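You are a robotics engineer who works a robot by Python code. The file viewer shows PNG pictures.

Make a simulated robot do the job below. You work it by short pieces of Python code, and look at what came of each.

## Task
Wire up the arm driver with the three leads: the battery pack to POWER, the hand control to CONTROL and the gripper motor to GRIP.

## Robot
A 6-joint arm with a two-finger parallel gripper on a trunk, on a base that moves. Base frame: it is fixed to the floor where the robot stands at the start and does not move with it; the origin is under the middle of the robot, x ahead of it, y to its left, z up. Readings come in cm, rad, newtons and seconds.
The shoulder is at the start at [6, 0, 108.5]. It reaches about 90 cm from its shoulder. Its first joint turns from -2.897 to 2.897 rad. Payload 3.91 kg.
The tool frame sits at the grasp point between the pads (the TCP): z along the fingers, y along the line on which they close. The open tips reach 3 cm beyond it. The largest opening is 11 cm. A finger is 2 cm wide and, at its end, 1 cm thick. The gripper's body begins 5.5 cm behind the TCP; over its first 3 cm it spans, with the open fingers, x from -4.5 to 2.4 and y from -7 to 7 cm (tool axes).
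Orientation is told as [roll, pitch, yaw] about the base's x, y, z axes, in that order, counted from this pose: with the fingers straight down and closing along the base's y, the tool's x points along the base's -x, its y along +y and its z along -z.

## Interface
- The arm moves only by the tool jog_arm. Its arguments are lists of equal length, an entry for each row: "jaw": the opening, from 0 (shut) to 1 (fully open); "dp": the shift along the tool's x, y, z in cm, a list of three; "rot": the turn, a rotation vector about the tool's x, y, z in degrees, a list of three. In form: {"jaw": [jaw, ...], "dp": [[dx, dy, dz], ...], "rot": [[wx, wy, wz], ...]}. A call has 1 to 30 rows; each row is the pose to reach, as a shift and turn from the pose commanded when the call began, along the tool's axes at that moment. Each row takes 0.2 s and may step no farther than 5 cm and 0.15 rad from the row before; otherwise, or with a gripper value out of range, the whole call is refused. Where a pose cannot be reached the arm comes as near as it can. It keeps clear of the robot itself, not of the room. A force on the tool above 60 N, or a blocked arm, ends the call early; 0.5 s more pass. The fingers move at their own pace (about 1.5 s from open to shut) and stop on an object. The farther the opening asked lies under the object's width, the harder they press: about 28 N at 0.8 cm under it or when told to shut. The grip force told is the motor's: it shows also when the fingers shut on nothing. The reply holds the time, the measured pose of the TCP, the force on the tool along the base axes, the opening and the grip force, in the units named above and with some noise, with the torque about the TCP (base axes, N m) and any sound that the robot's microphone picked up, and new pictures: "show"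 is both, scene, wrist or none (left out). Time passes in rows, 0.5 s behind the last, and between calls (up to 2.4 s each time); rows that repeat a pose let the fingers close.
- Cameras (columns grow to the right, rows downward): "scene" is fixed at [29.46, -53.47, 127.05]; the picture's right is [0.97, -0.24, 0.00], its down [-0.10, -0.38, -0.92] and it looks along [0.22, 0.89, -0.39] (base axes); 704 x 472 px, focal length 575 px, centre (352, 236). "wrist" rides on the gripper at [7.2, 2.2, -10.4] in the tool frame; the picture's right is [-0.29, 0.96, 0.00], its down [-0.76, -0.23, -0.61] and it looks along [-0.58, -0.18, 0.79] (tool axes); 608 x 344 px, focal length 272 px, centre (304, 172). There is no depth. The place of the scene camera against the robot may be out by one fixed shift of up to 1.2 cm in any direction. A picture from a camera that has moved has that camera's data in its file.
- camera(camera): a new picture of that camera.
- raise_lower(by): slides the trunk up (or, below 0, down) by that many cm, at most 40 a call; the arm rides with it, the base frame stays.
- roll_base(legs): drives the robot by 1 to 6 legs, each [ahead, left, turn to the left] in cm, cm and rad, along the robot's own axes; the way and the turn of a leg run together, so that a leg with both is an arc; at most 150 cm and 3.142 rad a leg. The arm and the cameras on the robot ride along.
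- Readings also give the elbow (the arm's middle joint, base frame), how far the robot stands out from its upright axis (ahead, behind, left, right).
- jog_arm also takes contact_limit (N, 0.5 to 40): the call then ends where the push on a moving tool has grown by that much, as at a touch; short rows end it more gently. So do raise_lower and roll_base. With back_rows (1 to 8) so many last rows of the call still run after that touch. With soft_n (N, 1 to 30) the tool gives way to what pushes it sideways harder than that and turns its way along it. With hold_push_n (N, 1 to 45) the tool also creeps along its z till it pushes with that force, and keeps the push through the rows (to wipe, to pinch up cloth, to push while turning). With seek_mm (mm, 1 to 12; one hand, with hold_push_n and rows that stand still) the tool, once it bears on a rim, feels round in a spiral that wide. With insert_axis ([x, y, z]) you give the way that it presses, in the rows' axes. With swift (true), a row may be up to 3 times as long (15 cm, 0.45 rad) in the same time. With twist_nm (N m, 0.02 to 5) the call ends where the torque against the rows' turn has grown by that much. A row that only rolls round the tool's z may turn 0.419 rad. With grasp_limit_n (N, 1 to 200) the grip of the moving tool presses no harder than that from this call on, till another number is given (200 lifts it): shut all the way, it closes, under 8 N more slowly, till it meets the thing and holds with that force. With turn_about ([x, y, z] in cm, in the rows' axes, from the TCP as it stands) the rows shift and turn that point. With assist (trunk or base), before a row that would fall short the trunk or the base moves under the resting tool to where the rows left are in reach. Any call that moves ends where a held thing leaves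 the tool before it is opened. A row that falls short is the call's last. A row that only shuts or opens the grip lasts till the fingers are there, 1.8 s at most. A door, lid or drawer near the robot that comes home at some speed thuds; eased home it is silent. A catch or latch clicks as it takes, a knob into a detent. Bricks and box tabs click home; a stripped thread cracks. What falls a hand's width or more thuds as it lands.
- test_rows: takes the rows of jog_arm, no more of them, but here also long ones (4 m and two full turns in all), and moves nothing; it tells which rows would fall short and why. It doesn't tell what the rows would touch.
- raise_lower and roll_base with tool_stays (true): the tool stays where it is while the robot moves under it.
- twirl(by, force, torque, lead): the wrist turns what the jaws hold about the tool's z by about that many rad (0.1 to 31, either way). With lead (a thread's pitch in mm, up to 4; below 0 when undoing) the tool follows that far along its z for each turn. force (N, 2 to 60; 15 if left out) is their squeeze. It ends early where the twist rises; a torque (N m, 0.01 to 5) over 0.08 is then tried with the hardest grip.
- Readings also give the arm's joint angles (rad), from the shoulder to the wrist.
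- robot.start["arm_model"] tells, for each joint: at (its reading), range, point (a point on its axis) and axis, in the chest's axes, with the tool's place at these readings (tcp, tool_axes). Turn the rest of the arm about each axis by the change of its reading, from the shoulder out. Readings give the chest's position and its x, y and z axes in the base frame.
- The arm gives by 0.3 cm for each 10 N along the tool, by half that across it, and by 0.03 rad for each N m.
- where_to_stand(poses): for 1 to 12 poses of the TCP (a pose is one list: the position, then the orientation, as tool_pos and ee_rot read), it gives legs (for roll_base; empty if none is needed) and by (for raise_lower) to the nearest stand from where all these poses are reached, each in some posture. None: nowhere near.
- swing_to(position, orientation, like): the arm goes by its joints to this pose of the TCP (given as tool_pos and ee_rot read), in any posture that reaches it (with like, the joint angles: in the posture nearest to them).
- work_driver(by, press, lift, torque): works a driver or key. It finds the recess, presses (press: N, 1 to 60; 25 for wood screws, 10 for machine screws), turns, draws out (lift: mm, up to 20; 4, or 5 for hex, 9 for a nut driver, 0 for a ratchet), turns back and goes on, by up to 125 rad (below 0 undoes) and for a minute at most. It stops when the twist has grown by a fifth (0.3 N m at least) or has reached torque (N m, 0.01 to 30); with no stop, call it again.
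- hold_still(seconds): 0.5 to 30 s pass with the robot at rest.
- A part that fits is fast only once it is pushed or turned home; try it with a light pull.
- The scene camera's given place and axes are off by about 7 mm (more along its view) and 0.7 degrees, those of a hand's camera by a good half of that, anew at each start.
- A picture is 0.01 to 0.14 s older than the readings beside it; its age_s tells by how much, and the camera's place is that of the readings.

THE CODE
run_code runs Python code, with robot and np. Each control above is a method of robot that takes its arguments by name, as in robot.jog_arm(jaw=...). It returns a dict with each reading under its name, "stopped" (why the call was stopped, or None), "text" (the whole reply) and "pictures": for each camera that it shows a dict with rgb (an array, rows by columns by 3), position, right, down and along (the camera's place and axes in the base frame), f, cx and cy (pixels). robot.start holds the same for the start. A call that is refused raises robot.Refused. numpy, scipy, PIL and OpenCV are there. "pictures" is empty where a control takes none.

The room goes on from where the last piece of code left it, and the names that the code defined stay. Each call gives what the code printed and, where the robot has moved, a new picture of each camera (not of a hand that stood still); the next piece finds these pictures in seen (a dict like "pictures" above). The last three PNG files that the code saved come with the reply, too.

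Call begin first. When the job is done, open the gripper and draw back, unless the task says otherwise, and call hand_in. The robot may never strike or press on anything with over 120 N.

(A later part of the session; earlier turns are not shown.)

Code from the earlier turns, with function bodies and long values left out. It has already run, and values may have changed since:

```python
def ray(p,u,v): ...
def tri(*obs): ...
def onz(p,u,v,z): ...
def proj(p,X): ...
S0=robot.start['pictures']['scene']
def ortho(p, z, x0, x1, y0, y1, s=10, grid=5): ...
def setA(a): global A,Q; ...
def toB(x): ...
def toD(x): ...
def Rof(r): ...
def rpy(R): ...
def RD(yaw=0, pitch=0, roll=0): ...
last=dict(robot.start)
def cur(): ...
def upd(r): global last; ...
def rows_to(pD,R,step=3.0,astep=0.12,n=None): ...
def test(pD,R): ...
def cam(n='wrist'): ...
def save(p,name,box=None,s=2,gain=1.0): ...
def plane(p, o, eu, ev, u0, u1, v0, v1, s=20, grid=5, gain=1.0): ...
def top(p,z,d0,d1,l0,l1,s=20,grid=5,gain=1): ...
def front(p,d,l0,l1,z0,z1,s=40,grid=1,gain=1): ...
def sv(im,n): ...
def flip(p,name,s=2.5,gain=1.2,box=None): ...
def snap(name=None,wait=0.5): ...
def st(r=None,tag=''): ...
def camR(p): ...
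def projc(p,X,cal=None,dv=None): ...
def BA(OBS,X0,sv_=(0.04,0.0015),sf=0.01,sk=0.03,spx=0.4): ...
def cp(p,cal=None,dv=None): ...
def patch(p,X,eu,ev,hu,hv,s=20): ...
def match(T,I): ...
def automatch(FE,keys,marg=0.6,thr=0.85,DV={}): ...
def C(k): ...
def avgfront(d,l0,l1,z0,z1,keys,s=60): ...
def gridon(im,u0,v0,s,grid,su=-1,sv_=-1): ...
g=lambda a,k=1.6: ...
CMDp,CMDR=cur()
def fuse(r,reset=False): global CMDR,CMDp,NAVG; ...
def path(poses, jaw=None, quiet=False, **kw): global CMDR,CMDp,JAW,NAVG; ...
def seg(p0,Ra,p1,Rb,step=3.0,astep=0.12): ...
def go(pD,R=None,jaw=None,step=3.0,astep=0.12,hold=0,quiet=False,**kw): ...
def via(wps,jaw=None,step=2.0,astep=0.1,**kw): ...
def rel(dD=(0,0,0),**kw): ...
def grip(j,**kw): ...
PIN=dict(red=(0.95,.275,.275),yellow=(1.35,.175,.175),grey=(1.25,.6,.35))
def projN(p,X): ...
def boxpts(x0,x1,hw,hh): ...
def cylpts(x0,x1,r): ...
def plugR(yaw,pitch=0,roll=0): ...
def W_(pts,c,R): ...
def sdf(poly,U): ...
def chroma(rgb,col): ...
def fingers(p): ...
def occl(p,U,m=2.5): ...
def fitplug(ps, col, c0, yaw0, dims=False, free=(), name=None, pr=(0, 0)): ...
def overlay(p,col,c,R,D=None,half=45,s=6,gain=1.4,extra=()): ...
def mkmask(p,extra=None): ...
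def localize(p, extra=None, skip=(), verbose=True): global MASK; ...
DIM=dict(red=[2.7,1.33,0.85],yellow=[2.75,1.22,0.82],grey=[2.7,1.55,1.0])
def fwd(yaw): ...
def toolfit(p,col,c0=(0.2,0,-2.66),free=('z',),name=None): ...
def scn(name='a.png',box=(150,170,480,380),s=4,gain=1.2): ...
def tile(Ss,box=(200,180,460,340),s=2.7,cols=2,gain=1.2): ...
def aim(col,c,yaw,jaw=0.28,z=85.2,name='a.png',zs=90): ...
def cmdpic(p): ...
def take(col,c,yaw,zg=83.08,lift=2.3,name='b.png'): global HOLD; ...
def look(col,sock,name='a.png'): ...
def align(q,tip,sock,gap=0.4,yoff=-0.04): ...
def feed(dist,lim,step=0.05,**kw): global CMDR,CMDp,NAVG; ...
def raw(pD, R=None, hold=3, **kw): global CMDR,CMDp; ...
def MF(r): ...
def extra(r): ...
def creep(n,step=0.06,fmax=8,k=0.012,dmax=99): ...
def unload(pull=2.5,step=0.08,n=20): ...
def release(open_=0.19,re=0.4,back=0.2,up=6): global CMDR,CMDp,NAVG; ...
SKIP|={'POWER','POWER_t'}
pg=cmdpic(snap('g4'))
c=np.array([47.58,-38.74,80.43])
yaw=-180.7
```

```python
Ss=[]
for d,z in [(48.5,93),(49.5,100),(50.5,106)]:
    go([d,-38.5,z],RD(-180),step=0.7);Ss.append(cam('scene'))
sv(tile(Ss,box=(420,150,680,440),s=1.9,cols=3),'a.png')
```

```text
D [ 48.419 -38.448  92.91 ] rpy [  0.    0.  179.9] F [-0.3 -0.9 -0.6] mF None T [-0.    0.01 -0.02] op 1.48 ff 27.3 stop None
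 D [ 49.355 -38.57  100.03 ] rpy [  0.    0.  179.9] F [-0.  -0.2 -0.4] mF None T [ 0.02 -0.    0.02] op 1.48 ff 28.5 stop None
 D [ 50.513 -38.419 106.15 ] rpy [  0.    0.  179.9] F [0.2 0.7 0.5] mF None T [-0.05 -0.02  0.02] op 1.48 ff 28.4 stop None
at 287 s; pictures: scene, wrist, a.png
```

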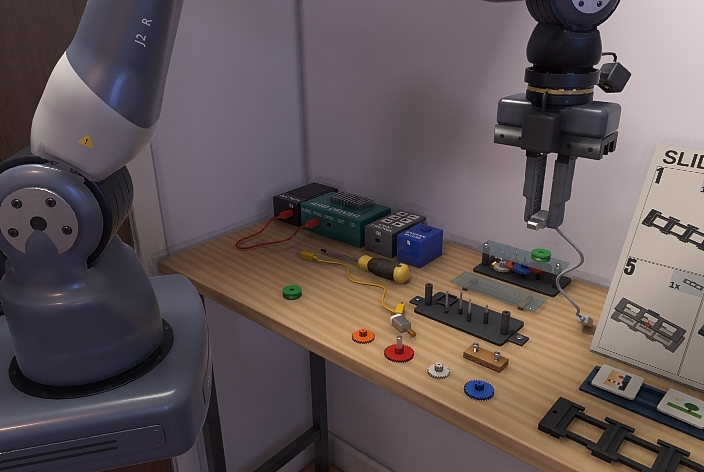

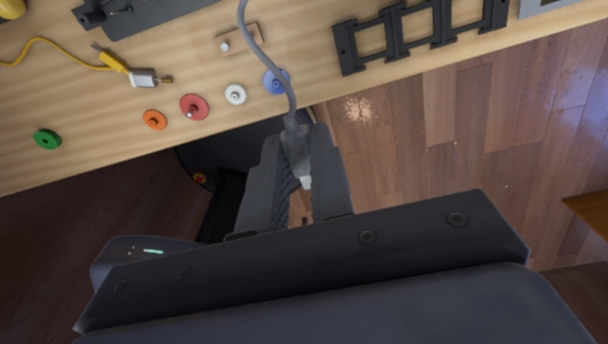

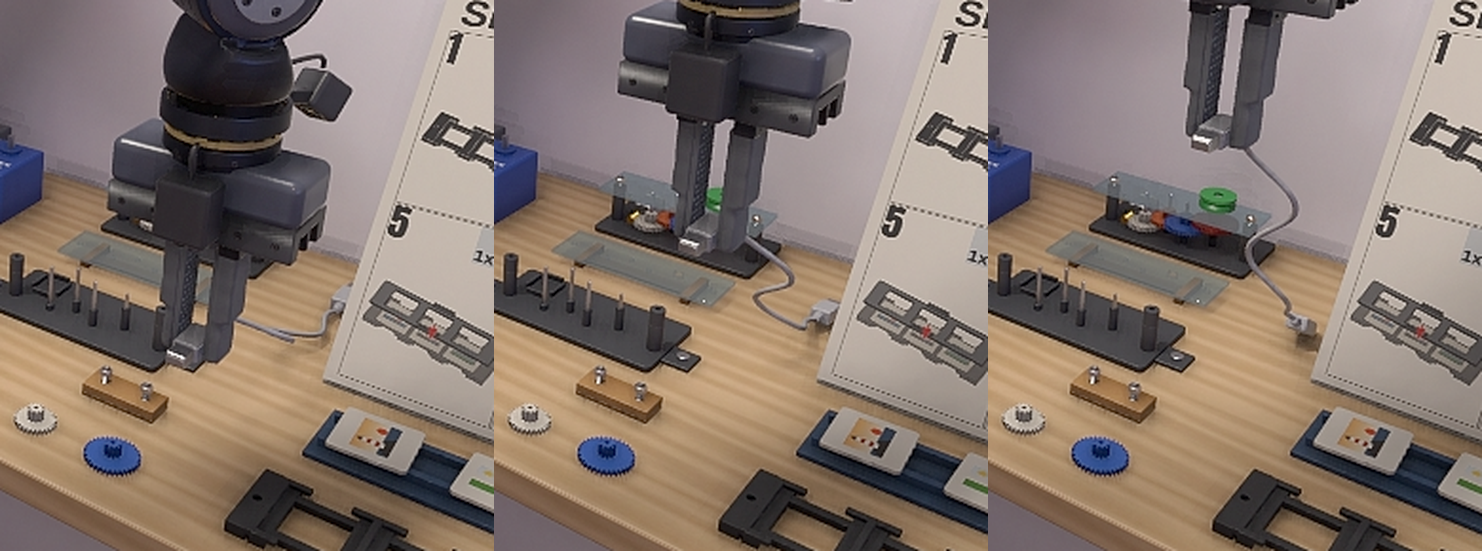

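```python
Ss=[]
for d,z in [(51,111),(51,116),(51,122)]:
    go([d,-38,z],RD(-180),step=0.5);Ss.append(cam('scene'))
robot.hold_still(seconds=2);Ss.append(cam('scene'))
sv(tile(Ss,box=(470,60,660,400),s=1.9,cols=4),'a.png')
```

```text
D [ 50.884 -37.934 111.09 ] rpy [  0.    0.  179.9] F [-1.2 -0.1  0.9] mF None T [0.   0.02 0.  ] op 1.48 ff 28.1 stop None
 D [ 50.87 -38.13 115.87] rpy [  0.    0.  179.9] F [-0.2  0.4  0.5] mF None T [0.   0.02 0.05] op 1.48 ff 28.4 stop None
 D [ 50.861 -37.967 121.93 ] rpy [  0.    0.  179.9] F [-0.2  0.5 -0.1] mF None T [ 0.    0.02 -0.02] op 1.48 ff 28.0 stop None
at 298 s; pictures: scene, wrist, a.png
```

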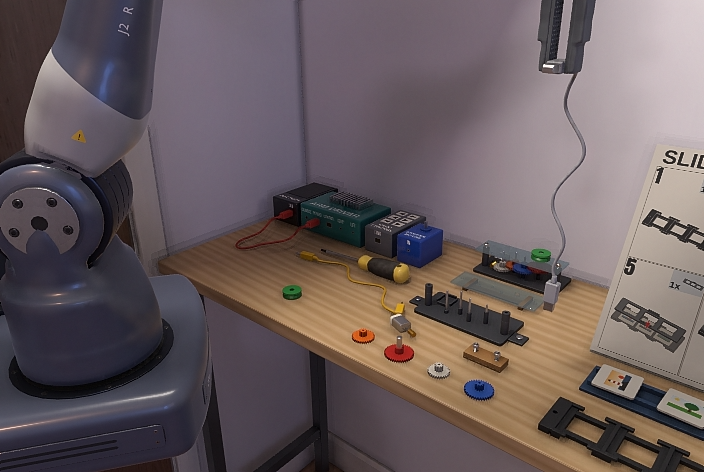

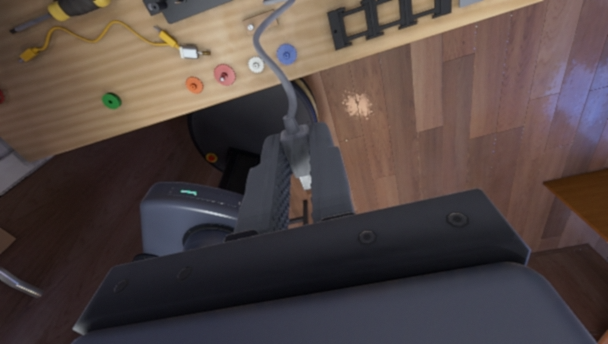

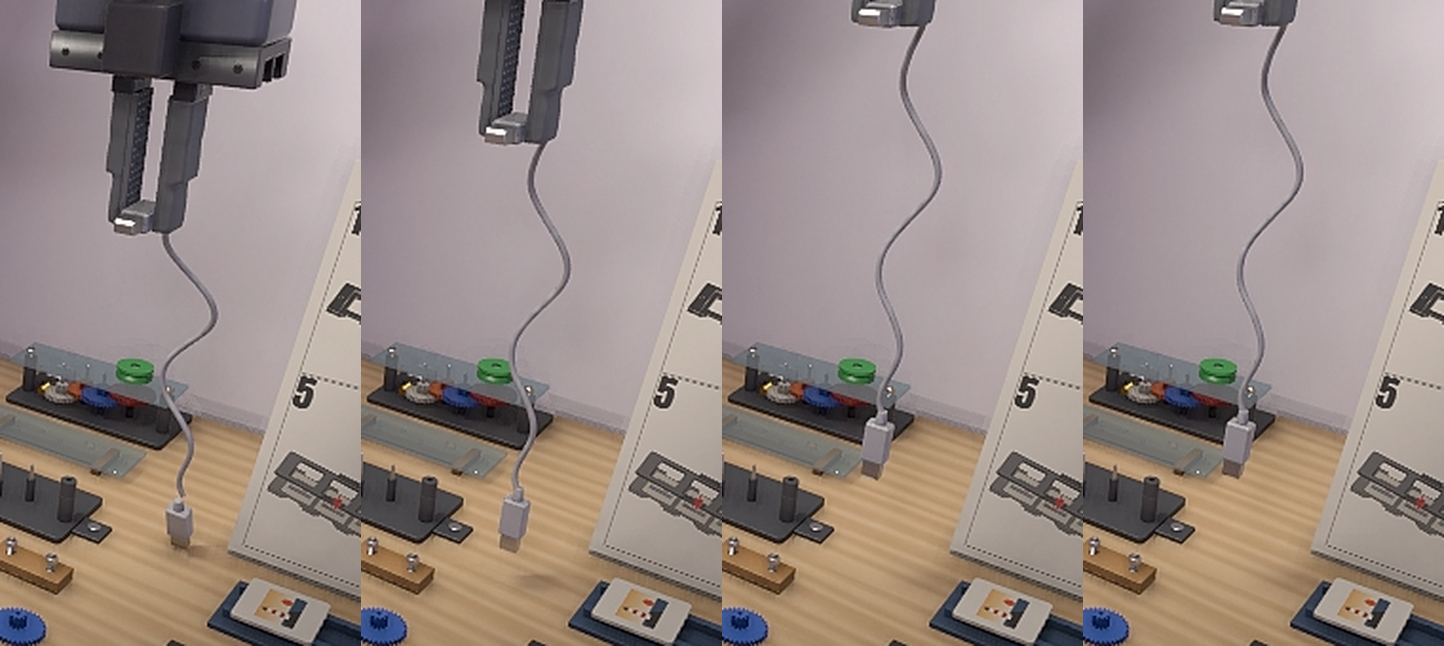

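```python
def onl(p,u,v,l):
    o,d=ray(p,u,v);o=toD(o);d=toD(d);return o+d*(l-o[1])/d[1]
print(onl(S0,549,310,-38),onl(S0,549,67,-38))
test([54,12,122],RD(-50))
via([([50,-20,122],RD(-140)),([52,0,122],RD(-90)),([54,11,122],RD(-50))],step=1.0,astep=0.05)
st(upd(robot.hold_still(seconds=3)));print(last['joint angles'],last['elbow'])
S=scn('a.png',box=(130,0,450,340),s=3)
```

```text
[ 56.812 -38.     90.802] [ 47.403 -38.    120.742]
every row is in reach
 D [ 53.693  10.973 121.98 ] rpy [  0.2  -0.2 -50. ] F [-0.1 -0.4 -0.7] mF None T [-0.01 -0.03 -0.01] op 1.48 ff 27.8 stop None
 D [ 53.687  10.965 121.97 ] rpy [  0.2  -0.2 -50. ] F [-0.3 -0.1  0.2] mF [-0.1  0.1 -0.3] T [-0.01 -0.01  0.  ] op 1.48 ff 28.0 stop None
[-0.993, 0.335, 0.0, 1.187, -0.002, 1.616, 1.26] [19.65, 11.05, 143.94]
at 314 s; pictures: scene, wrist, a.png
```

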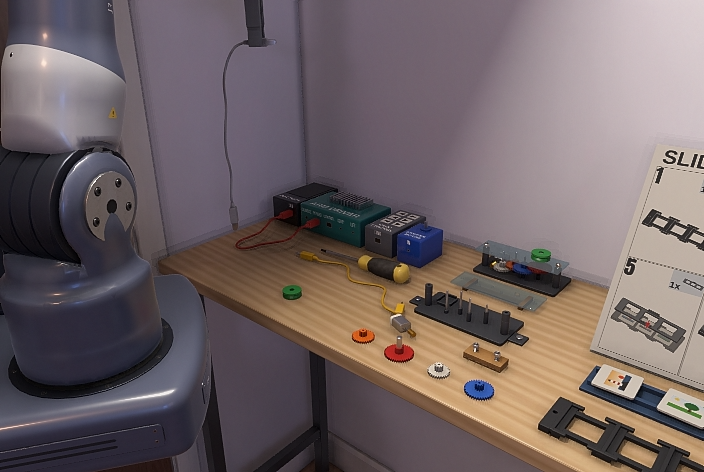

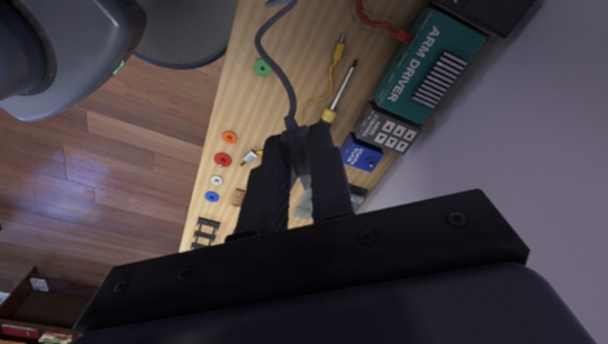

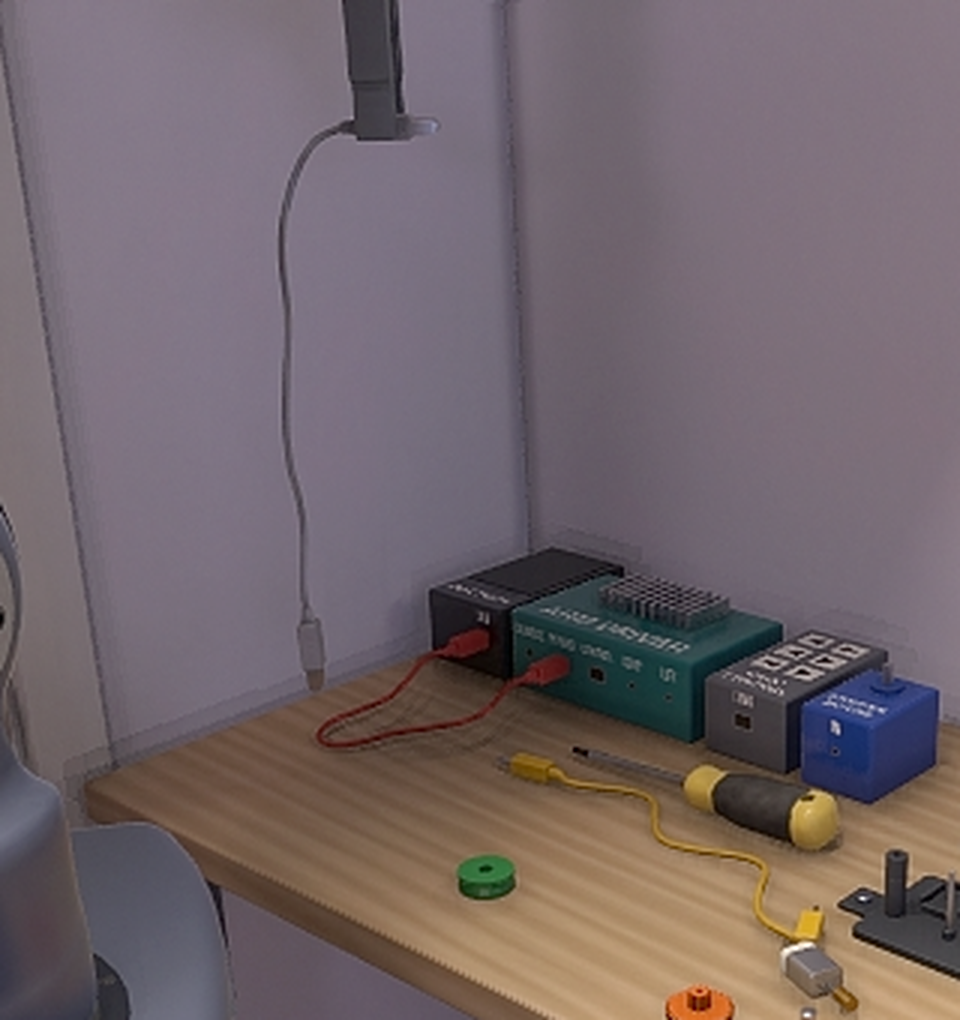

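```python
T0=np.array([47.3,23.5]);u=np.array([0.654,-0.757])
def arc(h,z): return [*(T0+u*h),z]
go(arc(8,118),RD(-50),step=0.5);st(upd(robot.hold_still(seconds=2)));Ss=[cam('scene')]
go(arc(8,113),step=0.4);st(upd(robot.hold_still(seconds=1)));Ss.append(cam('scene'))
via([(arc(8.5,111.8),None),(arc(11,110.5),None),(arc(14,108.8),None)],step=0.4);Ss.append(cam('scene'))
sv(tile(Ss,box=(150,60,340,310),s=2.5,cols=3,gain=1.4),'a.png')
```

```text
D [ 52.432  17.578 118.03 ] rpy [  0.2  -0.2 -50. ] F [0. 0. 0.] mF None T [ 0.03 -0.01 -0.01] op 1.48 ff 28.3 stop None
 D [ 52.437  17.551 118.03 ] rpy [  0.2  -0.2 -50. ] F [ 0.2 -0.3  0. ] mF [ 0.   0.  -0.2] T [ 0.01 -0.02  0.04] op 1.48 ff 28.6 stop None
 D [ 52.435  17.406 113.11 ] rpy [  0.2  -0.2 -50. ] F [ 0.3  0.5 -0.5] mF None T [-0.01  0.01  0.02] op 1.48 ff 28.3 stop None
 D [ 52.27   17.326 113.08 ] rpy [  0.2  -0.2 -50. ] F [-0.1  0.3 -0.2] mF [ 0.   0.1 -0.3] T [-0.03  0.02  0.02] op 1.48 ff 28.6 stop None
 D [ 56.371  12.822 108.92 ] rpy [  0.2  -0.1 -50. ] F [-0.1 -0.4  0.1] mF None T [-0.02  0.01 -0.01] op 1.48 ff 28.1 stop None
at 328 s; pictures: scene, wrist, a.png
```

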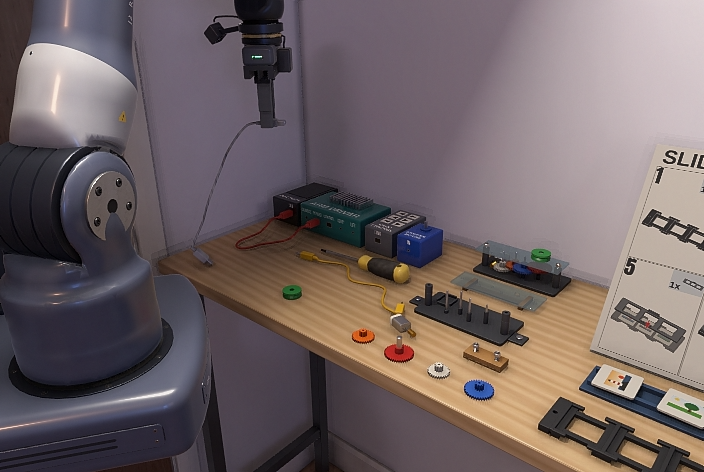

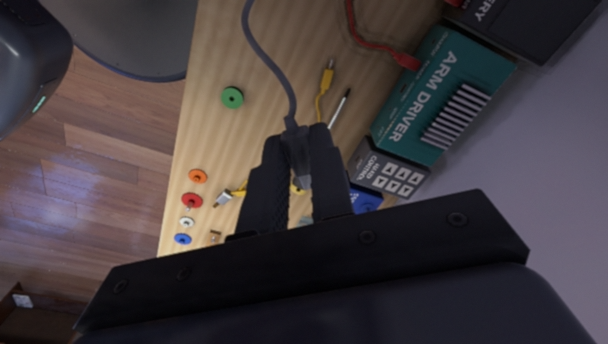

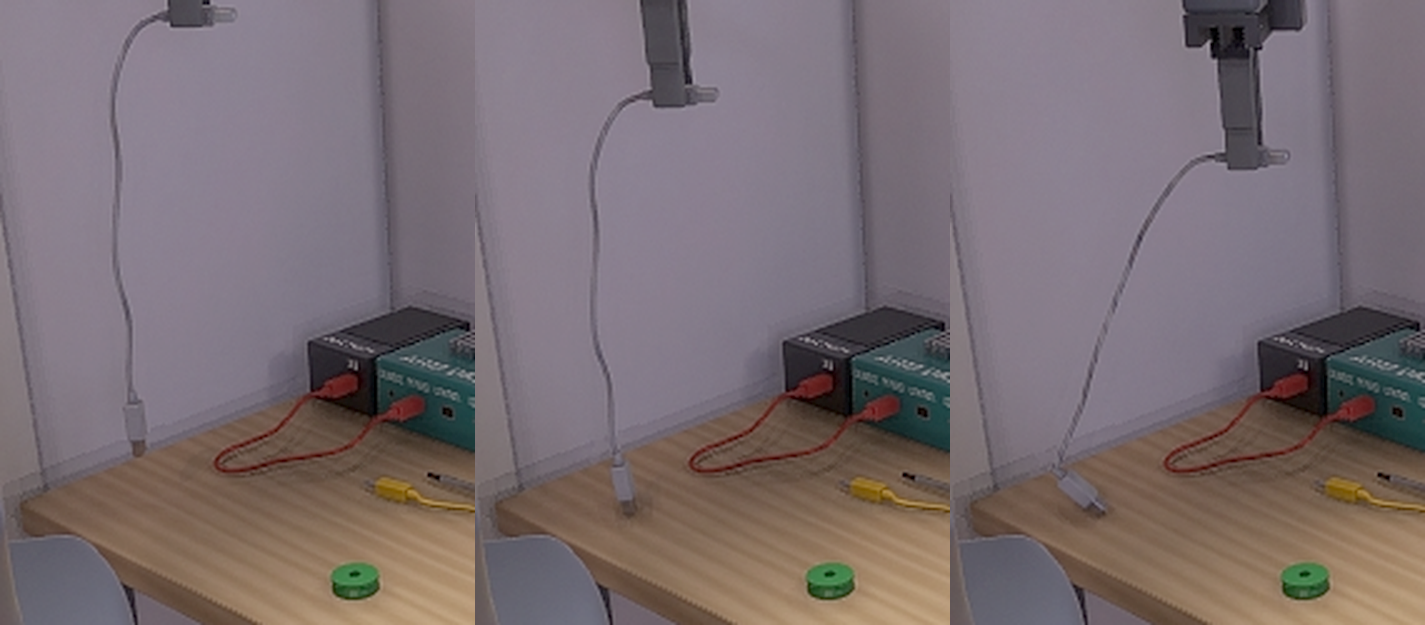

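```python
Ss=[]
for h,z in [(16,109.5),(18.5,109),(21,107)]:
    go(arc(h,z),step=0.35);Ss.append(cam('scene'))
sv(tile(Ss,box=(150,100,340,310),s=2.5,cols=3,gain=1.4),'a.png')
```

```text
D [ 57.747  11.258 109.47 ] rpy [  0.2  -0.1 -50. ] F [-0.1  0.6 -0.3] mF None T [-0.03  0.01 -0.01] op 1.48 ff 28.2 stop None
 D [ 59.325   9.494 108.99 ] rpy [  0.2  -0.1 -50. ] F [-0.4 -1.1 -0.4] mF None T [-0.01 -0.02  0.01] op 1.48 ff 27.9 stop None
 D [ 61.053   7.664 107.02 ] rpy [  0.2  -0.1 -50. ] F [0.3 0.4 0. ] mF None T [-0.03 -0.01  0.  ] op 1.48 ff 27.6 stop None
at 334 s; pictures: scene, wrist, a.png
```

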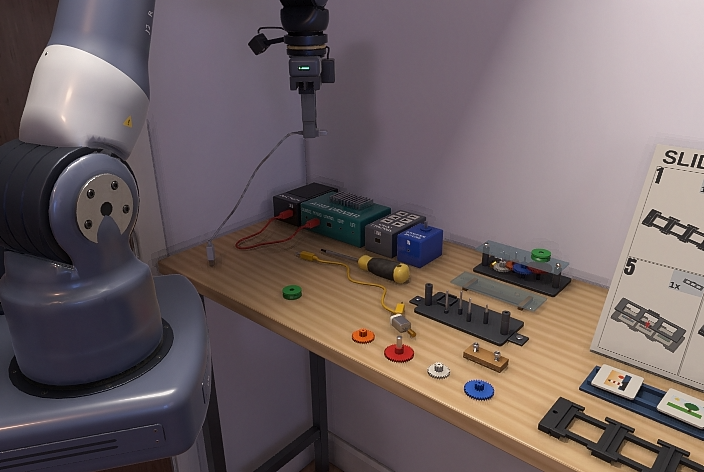

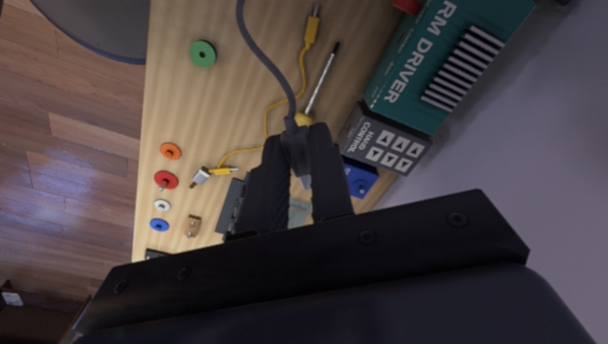

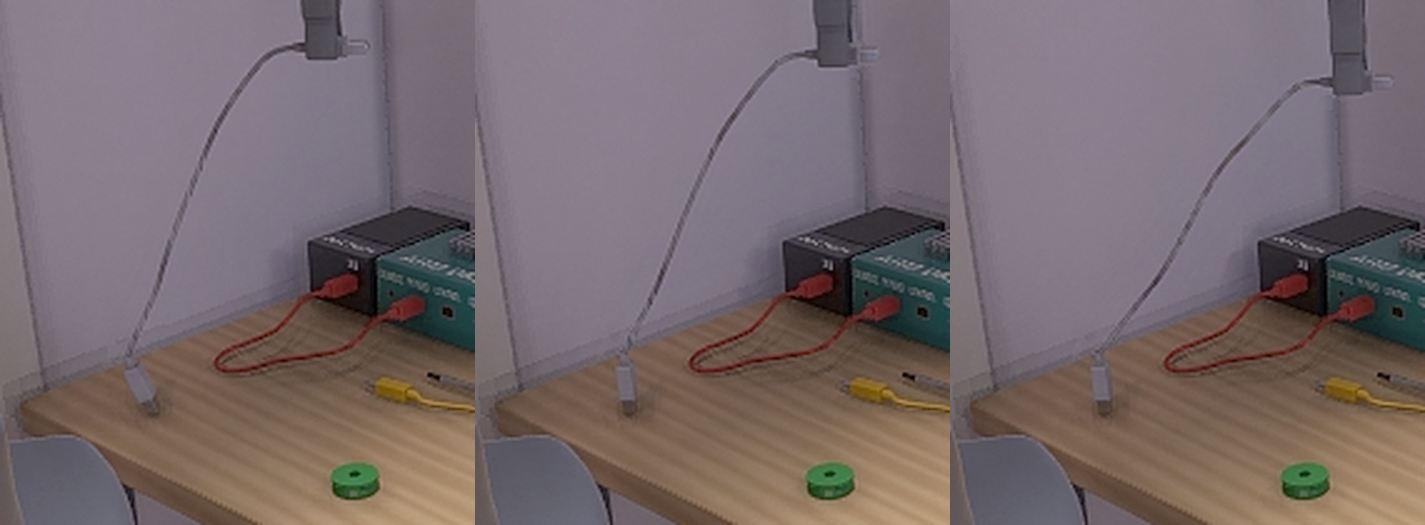

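```python
Ss=[]
for h,z in [(24,106),(26.5,102.5),(28,98)]:
    go(arc(h,z),step=0.35);Ss.append(cam('scene'))
sv(tile(Ss,box=(170,110,360,310),s=2.5,cols=3,gain=1.4),'a.png')
```

```text
D [ 63.115   5.385 105.94 ] rpy [  0.2  -0.1 -50. ] F [ 0.1  0.1 -0.3] mF None T [-0.01 -0.01  0.01] op 1.48 ff 27.8 stop None
 D [ 64.577   3.398 102.38 ] rpy [  0.2  -0.1 -50. ] F [0.4 0.2 0.6] mF None T [ 0.   -0.01  0.02] op 1.48 ff 28.0 stop None
 D [65.602  2.366 98.   ] rpy [  0.2  -0.1 -50. ] F [ 0.   0.  -0.4] mF None T [ 0.01  0.   -0.01] op 1.48 ff 28.3 stop None
at 343 s; pictures: scene, wrist, a.png
```

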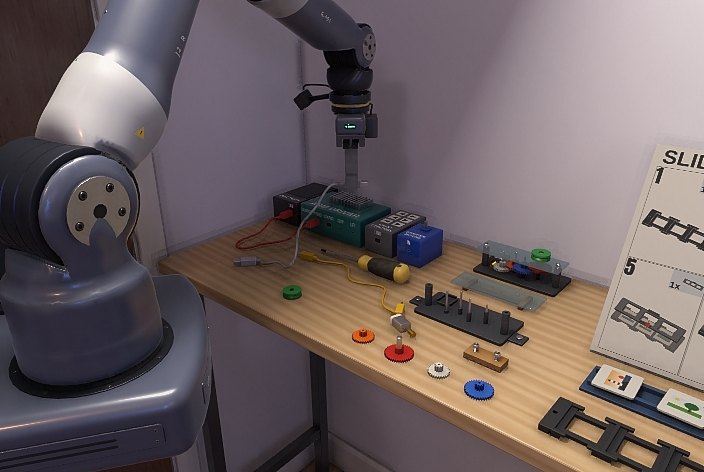

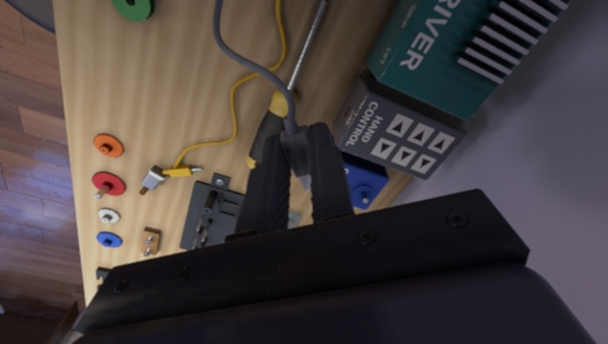

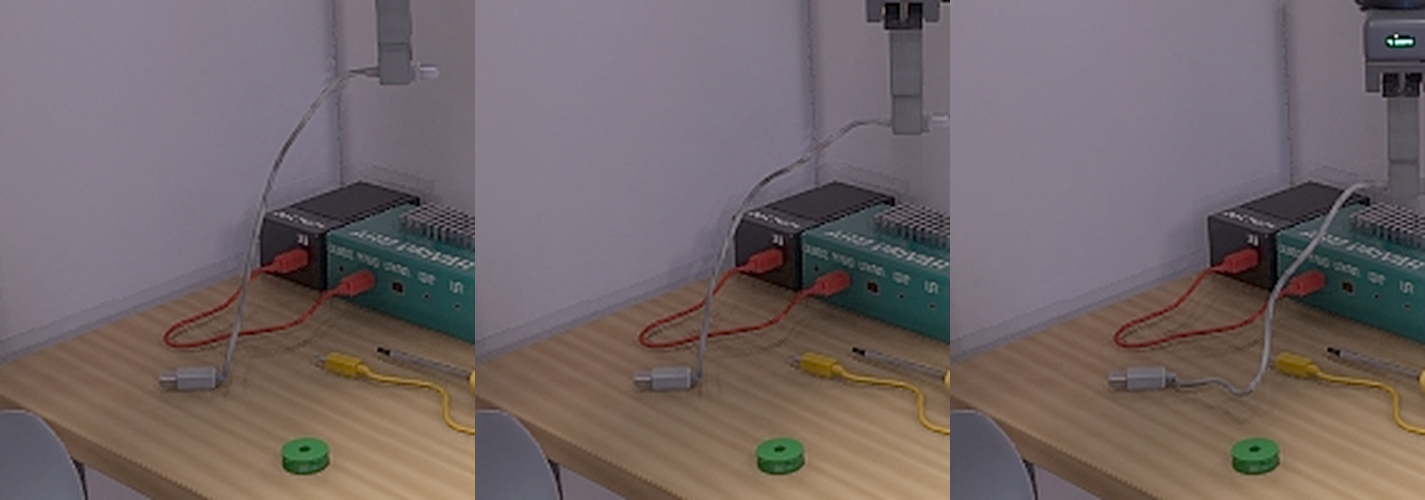

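```python
PIN['grey']=(1.17,.6,.3)
zt=82.70+HOLD[2]
via([([66.5,1.5,93],RD(-28)),([67.8,0.98,88.5],RD(0))],step=0.5,astep=0.06)
q,tip=look('grey','LINK');S=scn('b.png')
```

```text
D [67.654  1.114 88.54 ] rpy [ 0.1  0.3 -0.1] F [-0.1  0.2  0.9] mF None T [ 0.01 -0.01  0.01] op 1.48 ff 27.9 stop None
loc n 10 rms 0.04 cam shift [ 0.061 -0.083 -0.004] tip-cmd [ 0.023 -0.003 -0.025] rot-cmd [0.06 0.18 0.02]
tip [70.489  1.023 85.851] socket 71.32 0.95 82.68 plug rpy [ 0.08  0.29 -0.  ] cmd [67.751  1.025 88.513]
at 348 s; pictures: scene, wrist, a.png, b.png
```

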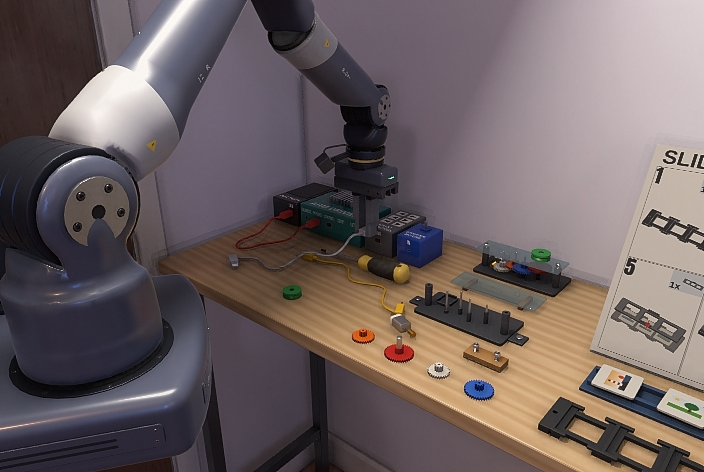

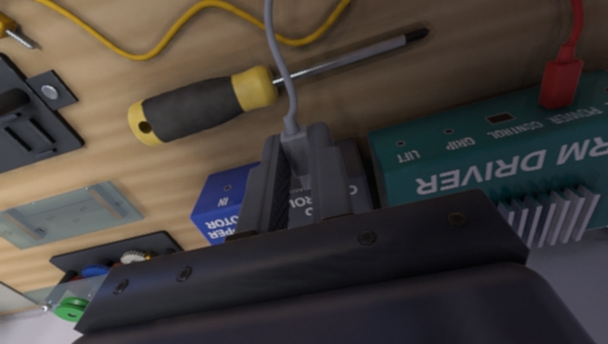

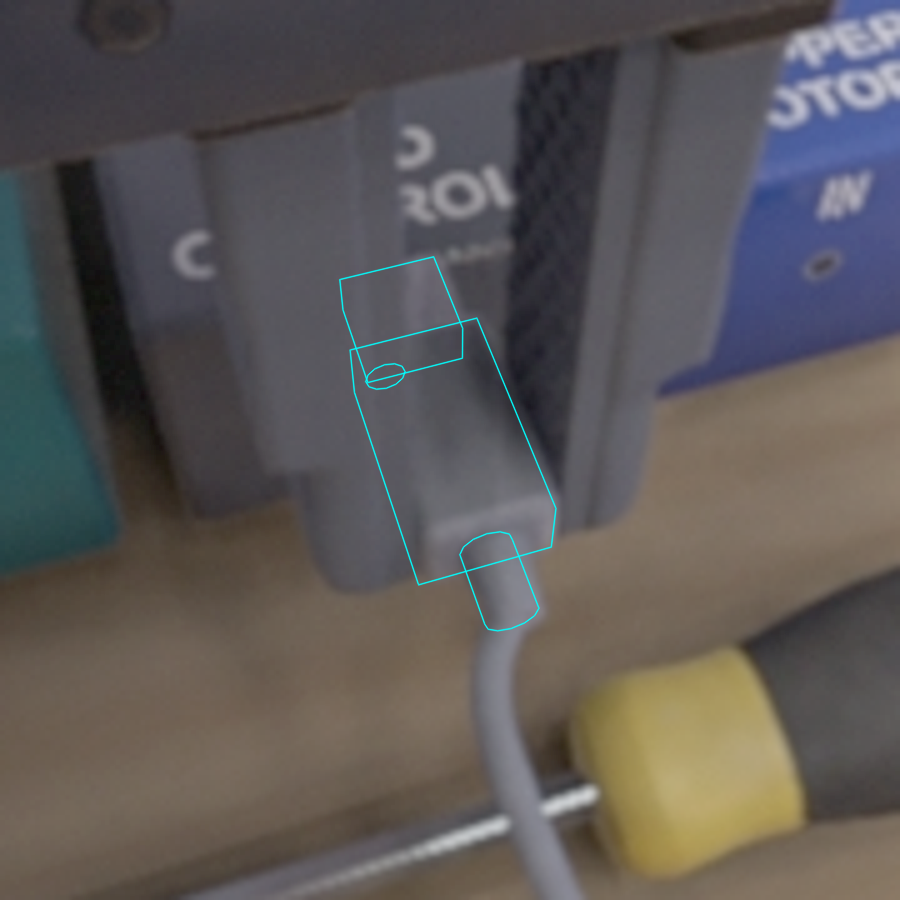

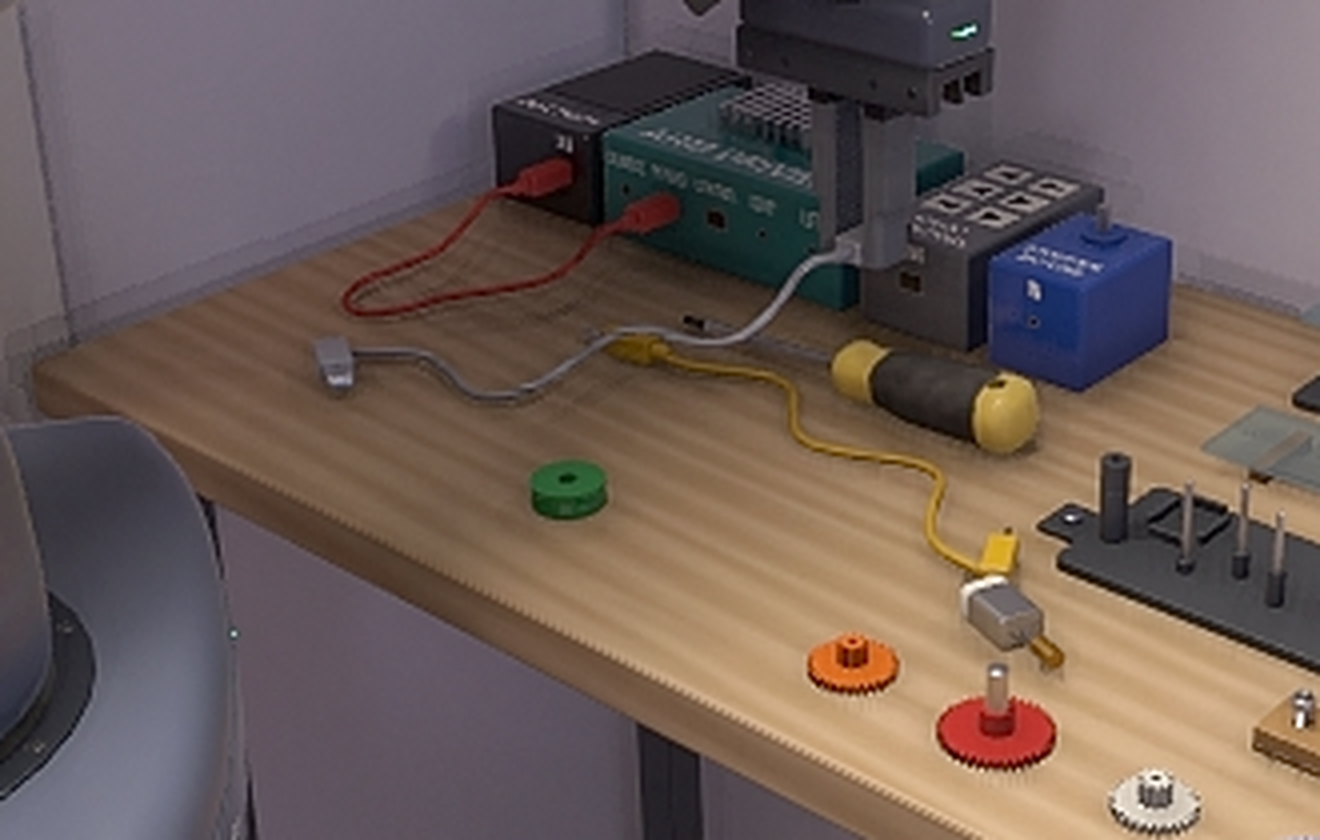

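```python
r=go([68.15,0.98,zt],RD(0),step=0.2,contact_limit=3,hold=1)
assert not r['stopped']
q,tip=look('grey','LINK')
align(q,tip,'LINK',gap=0.25,yoff=-0.06)
d0=toD(CMDp)[0];print('face at',d0+0.25,'home at',d0+0.25+1.17)
r=creep(12,step=0.07,fmax=6,k=0.015)
```

```text
D [68.055  0.85  85.23 ] rpy [ 0.1  0.2 -0.1] F [-0.8 -0.7 -0.2] mF None T [0.   0.04 0.  ] op 1.48 ff 27.8 stop None
loc n 6 rms 0.03 cam shift [ 0.055  0.118 -0.053] tip-cmd [ 0.024 -0.039 -0.024] rot-cmd [ 0.05  0.17 -0.03]
tip [70.867  0.907 82.642] socket 71.32 0.95 82.68 plug rpy [ 0.06  0.23 -0.05] cmd [68.126  0.948 85.3  ]
 D [68.375  1.104 85.36 ] rpy [-0.4 -0.1  0.3] F [-0.4  0.4 -0.1] mF [-0.3  0.  -0.2] T [0.04 0.02 0.01] op 1.48 ff 28.2 stop None
face at 68.57958571115812 home at 69.74958571115812
cmd [68.4    1.062 85.333] meas [68.42  0.99 85.3 ] F [ 0.3  0.3 -0.1] T [ 0.01 -0.02 -0.01] 1.48 
cmd [68.47   1.062 85.333] meas [68.45  0.94 85.31] F [ 0.2  0.1 -0.1] T [-0.01 -0.01 -0.02] 1.48 
cmd [68.54   1.062 85.333] meas [68.48  0.97 85.48] F [-1.  -0.   1.8] T [-0.03 -0.03  0.  ] 1.48 
cmd [68.61   1.062 85.36 ] meas [68.5   0.95 85.49] F [0.  0.7 0.4] T [ 0.02 -0.    0.01] 1.48 
cmd [68.68   1.072 85.36 ] meas [68.59  1.06 85.42] F [-1.8 -0.6 -0.2] T [-0.05  0.06  0.01] 1.48 
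cmd [68.75   1.063 85.36 ] meas [68.64  1.08 85.42] F [-2.3 -0.6  0.1] T [-0.    0.1  -0.05] 1.48 
cmd [68.82   1.053 85.36 ] meas [68.65  0.84 85.41] F [-3.   0.1 -0.1] T [0.03 0.06 0.03] 1.48 
cmd [68.89   1.053 85.36 ] meas [68.66  0.85 85.41] F [-3.  -0.5 -0.2] T [-0.01  0.09 -0.05] 1.48 
cmd [68.96   1.045 85.36 ] meas [68.69  0.84 85.41] F [-3.7  0.3  0. ] T [-0.01  0.08  0.01] 1.48 
cmd [69.03   1.045 85.36 ] meas [69.01  0.98 85.41] F [-3.  -0.6  0.3] T [ 0.01  0.05 -0.01] 1.48 
cmd [69.1    1.036 85.36 ] meas [69.06  0.97 85.41] F [-3.   0.2  0.3] T [0.01 0.04 0.  ] 1.48 
cmd [69.17   1.036 85.36 ] meas [69.04  0.99 85.45] F [-3.7  0.5  0.3] T [0.   0.04 0.  ] 1.48
at 364 s; pictures: scene, wrist, a.png
```

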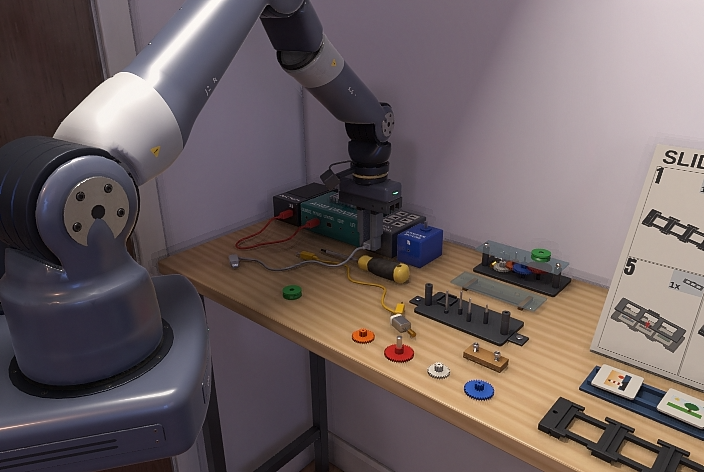

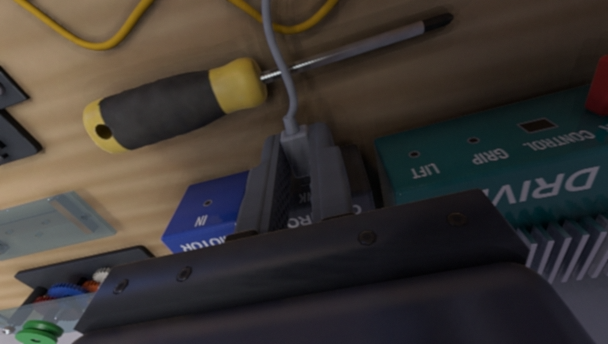

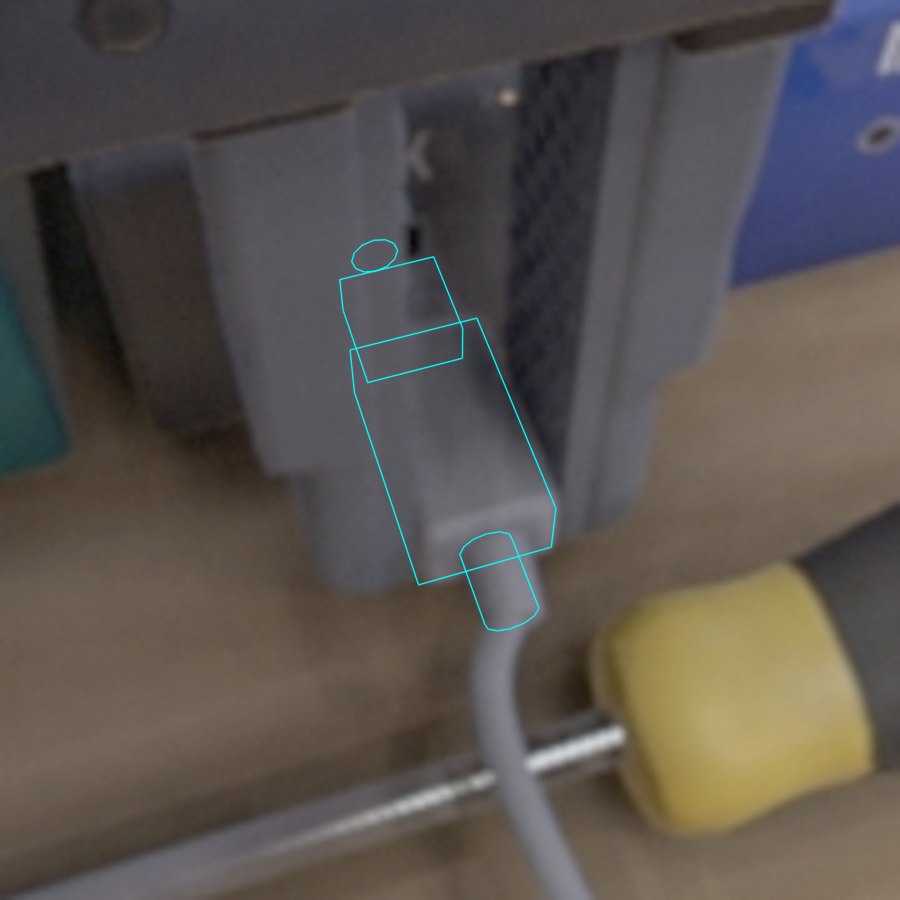

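```python
r=creep(22,step=0.07,fmax=16,k=0.015)
q,tip=look('grey','LINK')
```

```text
cmd [69.24   1.036 85.36 ] meas [69.08  1.   85.45] F [-4.8 -0.5  0.3] T [ 0.02  0.08 -0.02] 1.48 
cmd [69.31   1.028 85.36 ] meas [68.99  1.08 85.56] F [-5.8 -1.6  0.7] T [-0.01  0.11 -0.07] 1.48 
cmd [69.38   1.004 85.372] meas [69.04  1.07 85.56] F [-7.   0.2  1.2] T [-0.02  0.17  0.  ] 1.48 
cmd [69.45   1.004 85.39 ] meas [69.13  1.01 85.5 ] F [-7.7  0.5  1.5] T [0.01 0.16 0.02] 1.48 
cmd [69.52   1.011 85.412] meas [69.19  1.02 85.5 ] F [-9.  -0.4  1. ] T [-0.02  0.21 -0.05] 1.48 
cmd [69.59   1.011 85.428] meas [69.19  1.02 85.5 ] F [-9.2 -1.   0.7] T [-0.    0.14 -0.02] 1.48 
cmd [69.66   0.996 85.438] meas [69.28  0.98 85.44] F [-10.3   0.5   1.7] T [ 0.02  0.22 -0.01] 1.48 
cmd [69.73   0.996 85.463] meas [69.3   0.98 85.45] F [-10.7   0.7  -0.5] T [-0.02  0.29  0.02] 1.48 
cmd [69.8    1.006 85.455] meas [69.47  1.09 85.47] F [-8.1 -0.6  0.8] T [0.01 0.21 0.  ] 1.48 
cmd [69.87   0.997 85.467] meas [69.51  1.09 85.47] F [-8.  -1.  -0.3] T [-0.04  0.2  -0.03] 1.48 
cmd [69.94   0.982 85.467] meas [69.55  1.   85.53] F [-8.2  0.3 -1.3] T [ 0.02  0.18 -0.01] 1.48 ['heard: snap']
cmd [70.01   0.982 85.447] meas [69.61  0.99 85.53] F [-9.6  0.9  0.5] T [-0.01  0.2   0.  ] 1.48 
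cmd [70.08   0.996 85.455] meas [69.61  0.99 85.53] F [-9.2  0.5  0.9] T [ 0.02  0.23 -0.03] 1.48 
cmd [70.15   0.996 85.469] meas [69.61  0.99 85.53] F [-11.6   0.6   1.4] T [0.01 0.24 0.05] 1.48 
cmd [70.22   1.006 85.49 ] meas [69.72  1.02 85.43] F [-12.6  -0.7  -0.5] T [-0.    0.29 -0.05] 1.48 
cmd [70.29   0.996 85.482] meas [69.72  1.02 85.44] F [-13.9   0.5  -0.2] T [-0.01  0.31  0.  ] 1.48 
cmd [70.36   0.996 85.482] meas [69.73  1.02 85.43] F [-16.3  -0.3   2.2] T [ 0.02  0.31 -0.06] 1.48 
loc n 7 rms 0.05 cam shift [ 0.231  0.001 -0.01 ] tip-cmd [-0.677  0.042 -0.078] rot-cmd [-0.27  1.05  0.26]
tip [72.407  1.049 82.739] socket 71.32 0.95 82.68 plug rpy [-0.39  0.89  0.35] cmd [70.36   0.996 85.482]
at 380 s; pictures: scene, wrist, a.png
```

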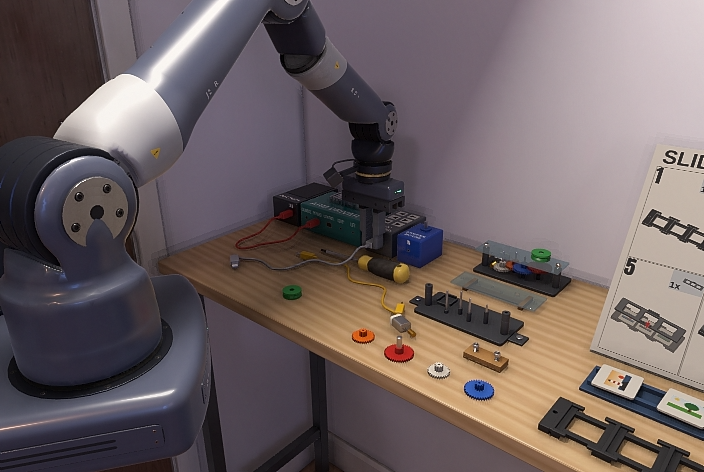

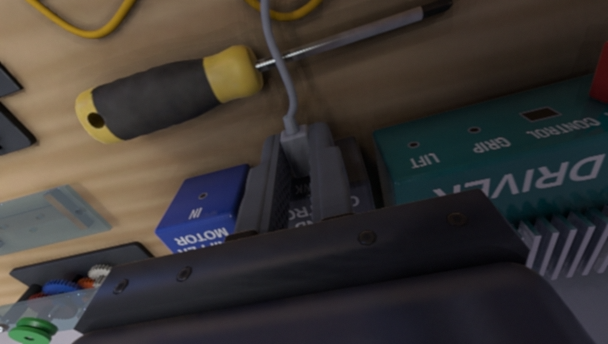

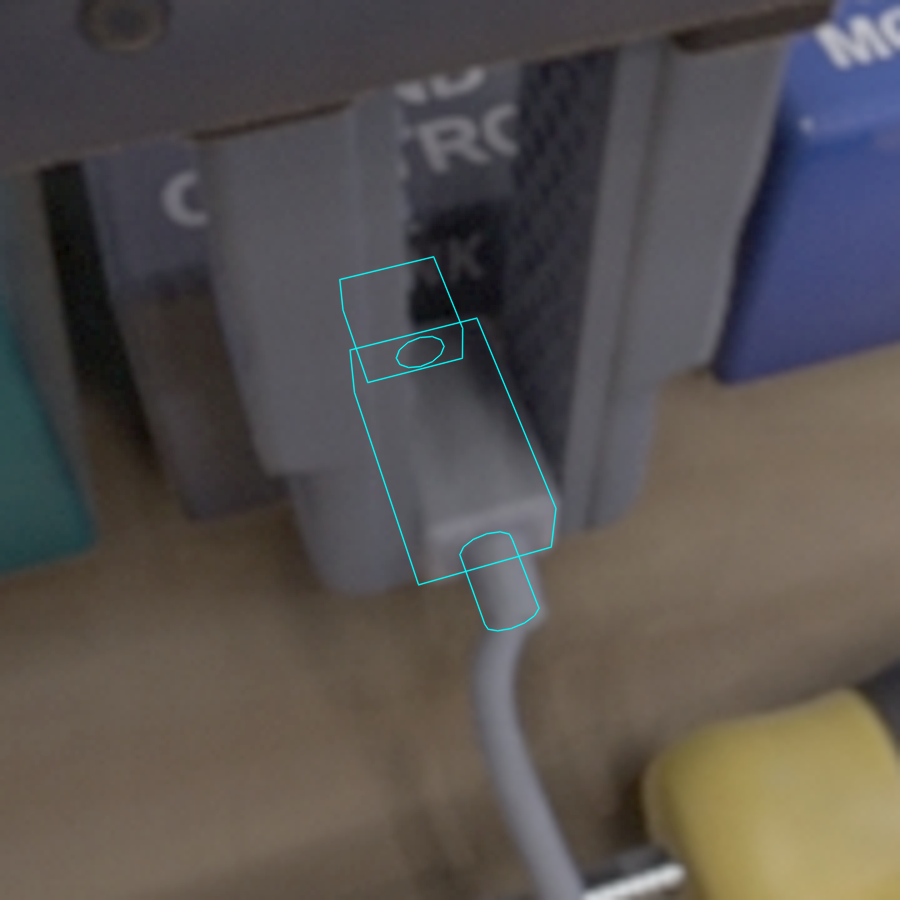

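```python
unload(pull=2.0,step=0.1)
release(open_=0.22,re=0.35,back=0.22)
SKIP|={'LINK','LINK_t'}
go([64,3,93],RD(0,-10),jaw=1.0,hold=3);p=snap();q,_=localize(p,skip=SKIP)
flip(p,'a.png',s=2.2,gain=1.5)
go([52,14,95],RD(10,0));p2=snap('g5');q2=cp(p2)
sv(top(q2,80.42,42,74,-6,32,s=32,grid=2,gain=1.3),'b.png')
```

```text
cmd [70.26   0.996 85.515] meas [69.73  1.01 85.43] F [-14.3   0.8  -0. ] 
cmd [70.16   1.009 85.515] meas [69.72  1.02 85.43] F [-10.5   0.7  -1.1] 
cmd [70.06   1.02  85.499] meas [69.71  1.01 85.42] F [-6.8  1.  -1.8] 
cmd [69.96   1.034 85.473] meas [69.71  1.01 85.42] F [-7.5  0.8  0.4] 
cmd [69.86   1.045 85.473] meas [69.69  1.01 85.41] F [-4.4  0.8  0.2] 
cmd [69.76   1.058 85.473] meas [69.69  1.02 85.4 ] F [-1.4  0.7 -0.9] 
cmd [69.66   1.068 85.459] meas [69.69  1.   85.4 ] F [-1.1  1.4 -0.6] 
cmd [69.56   1.088 85.45 ] meas [69.68  1.01 85.39] F [ 2.   1.8 -1. ] 
cmd [69.46   1.115 85.435] meas [69.67  1.01 85.39] F [ 3.9 -0.1 -1.3] 
reseat [-2.7 -0.3  0.3] [69.686  1.016 85.4  ]
relax [ 0.5 -1.2 -0.3] [69.678  1.022 85.4  ]
 D [69.579  1.126 85.43 ] rpy [-0.4  0.1  0.3] F [-0.  -0.2 -0.3] mF [ 0.4 -0.6 -0.1] T [ 0.01  0.02 -0.01] op 2.39 ff 0.0 stop None
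 D [69.574  1.118 85.44 ] rpy [-0.4 -0.1  0.3] F [ 0.2 -0.   1. ] mF [ 0.1 -0.1  0.3] T [-0.   -0.02  0.02] op 2.39 ff 0.0 stop None
 D [69.214  1.    91.38 ] rpy [-0.4 -0.1  0.3] F [-0.2  0.6 -0.4] mF None T [ 0.04 -0.01  0.  ] op 2.39 ff 0.0 stop None
 D [63.77   3.054 93.09 ] rpy [  0.1 -10.1   0.2] F [ 0.  -1.  -0.9] mF [-0.4  0.2  0. ] T [-0.01 -0.01 -0.01] op 11.02 ff 0.0 stop None
loc n 10 rms 0.05 cam shift [0.144 0.158 0.132] tip-cmd [-0.016 -0.03  -0.003] rot-cmd [ 0.01 -0.06  0.23]
 D [51.955 13.866 95.04 ] rpy [-0.2 -0.1 10.1] F [0.7 0.5 0. ] mF None T [-0.01  0.01 -0.04] op 11.02 ff 0.1 stop None
at 399 s; pictures: scene, wrist, a.png, b.png
```

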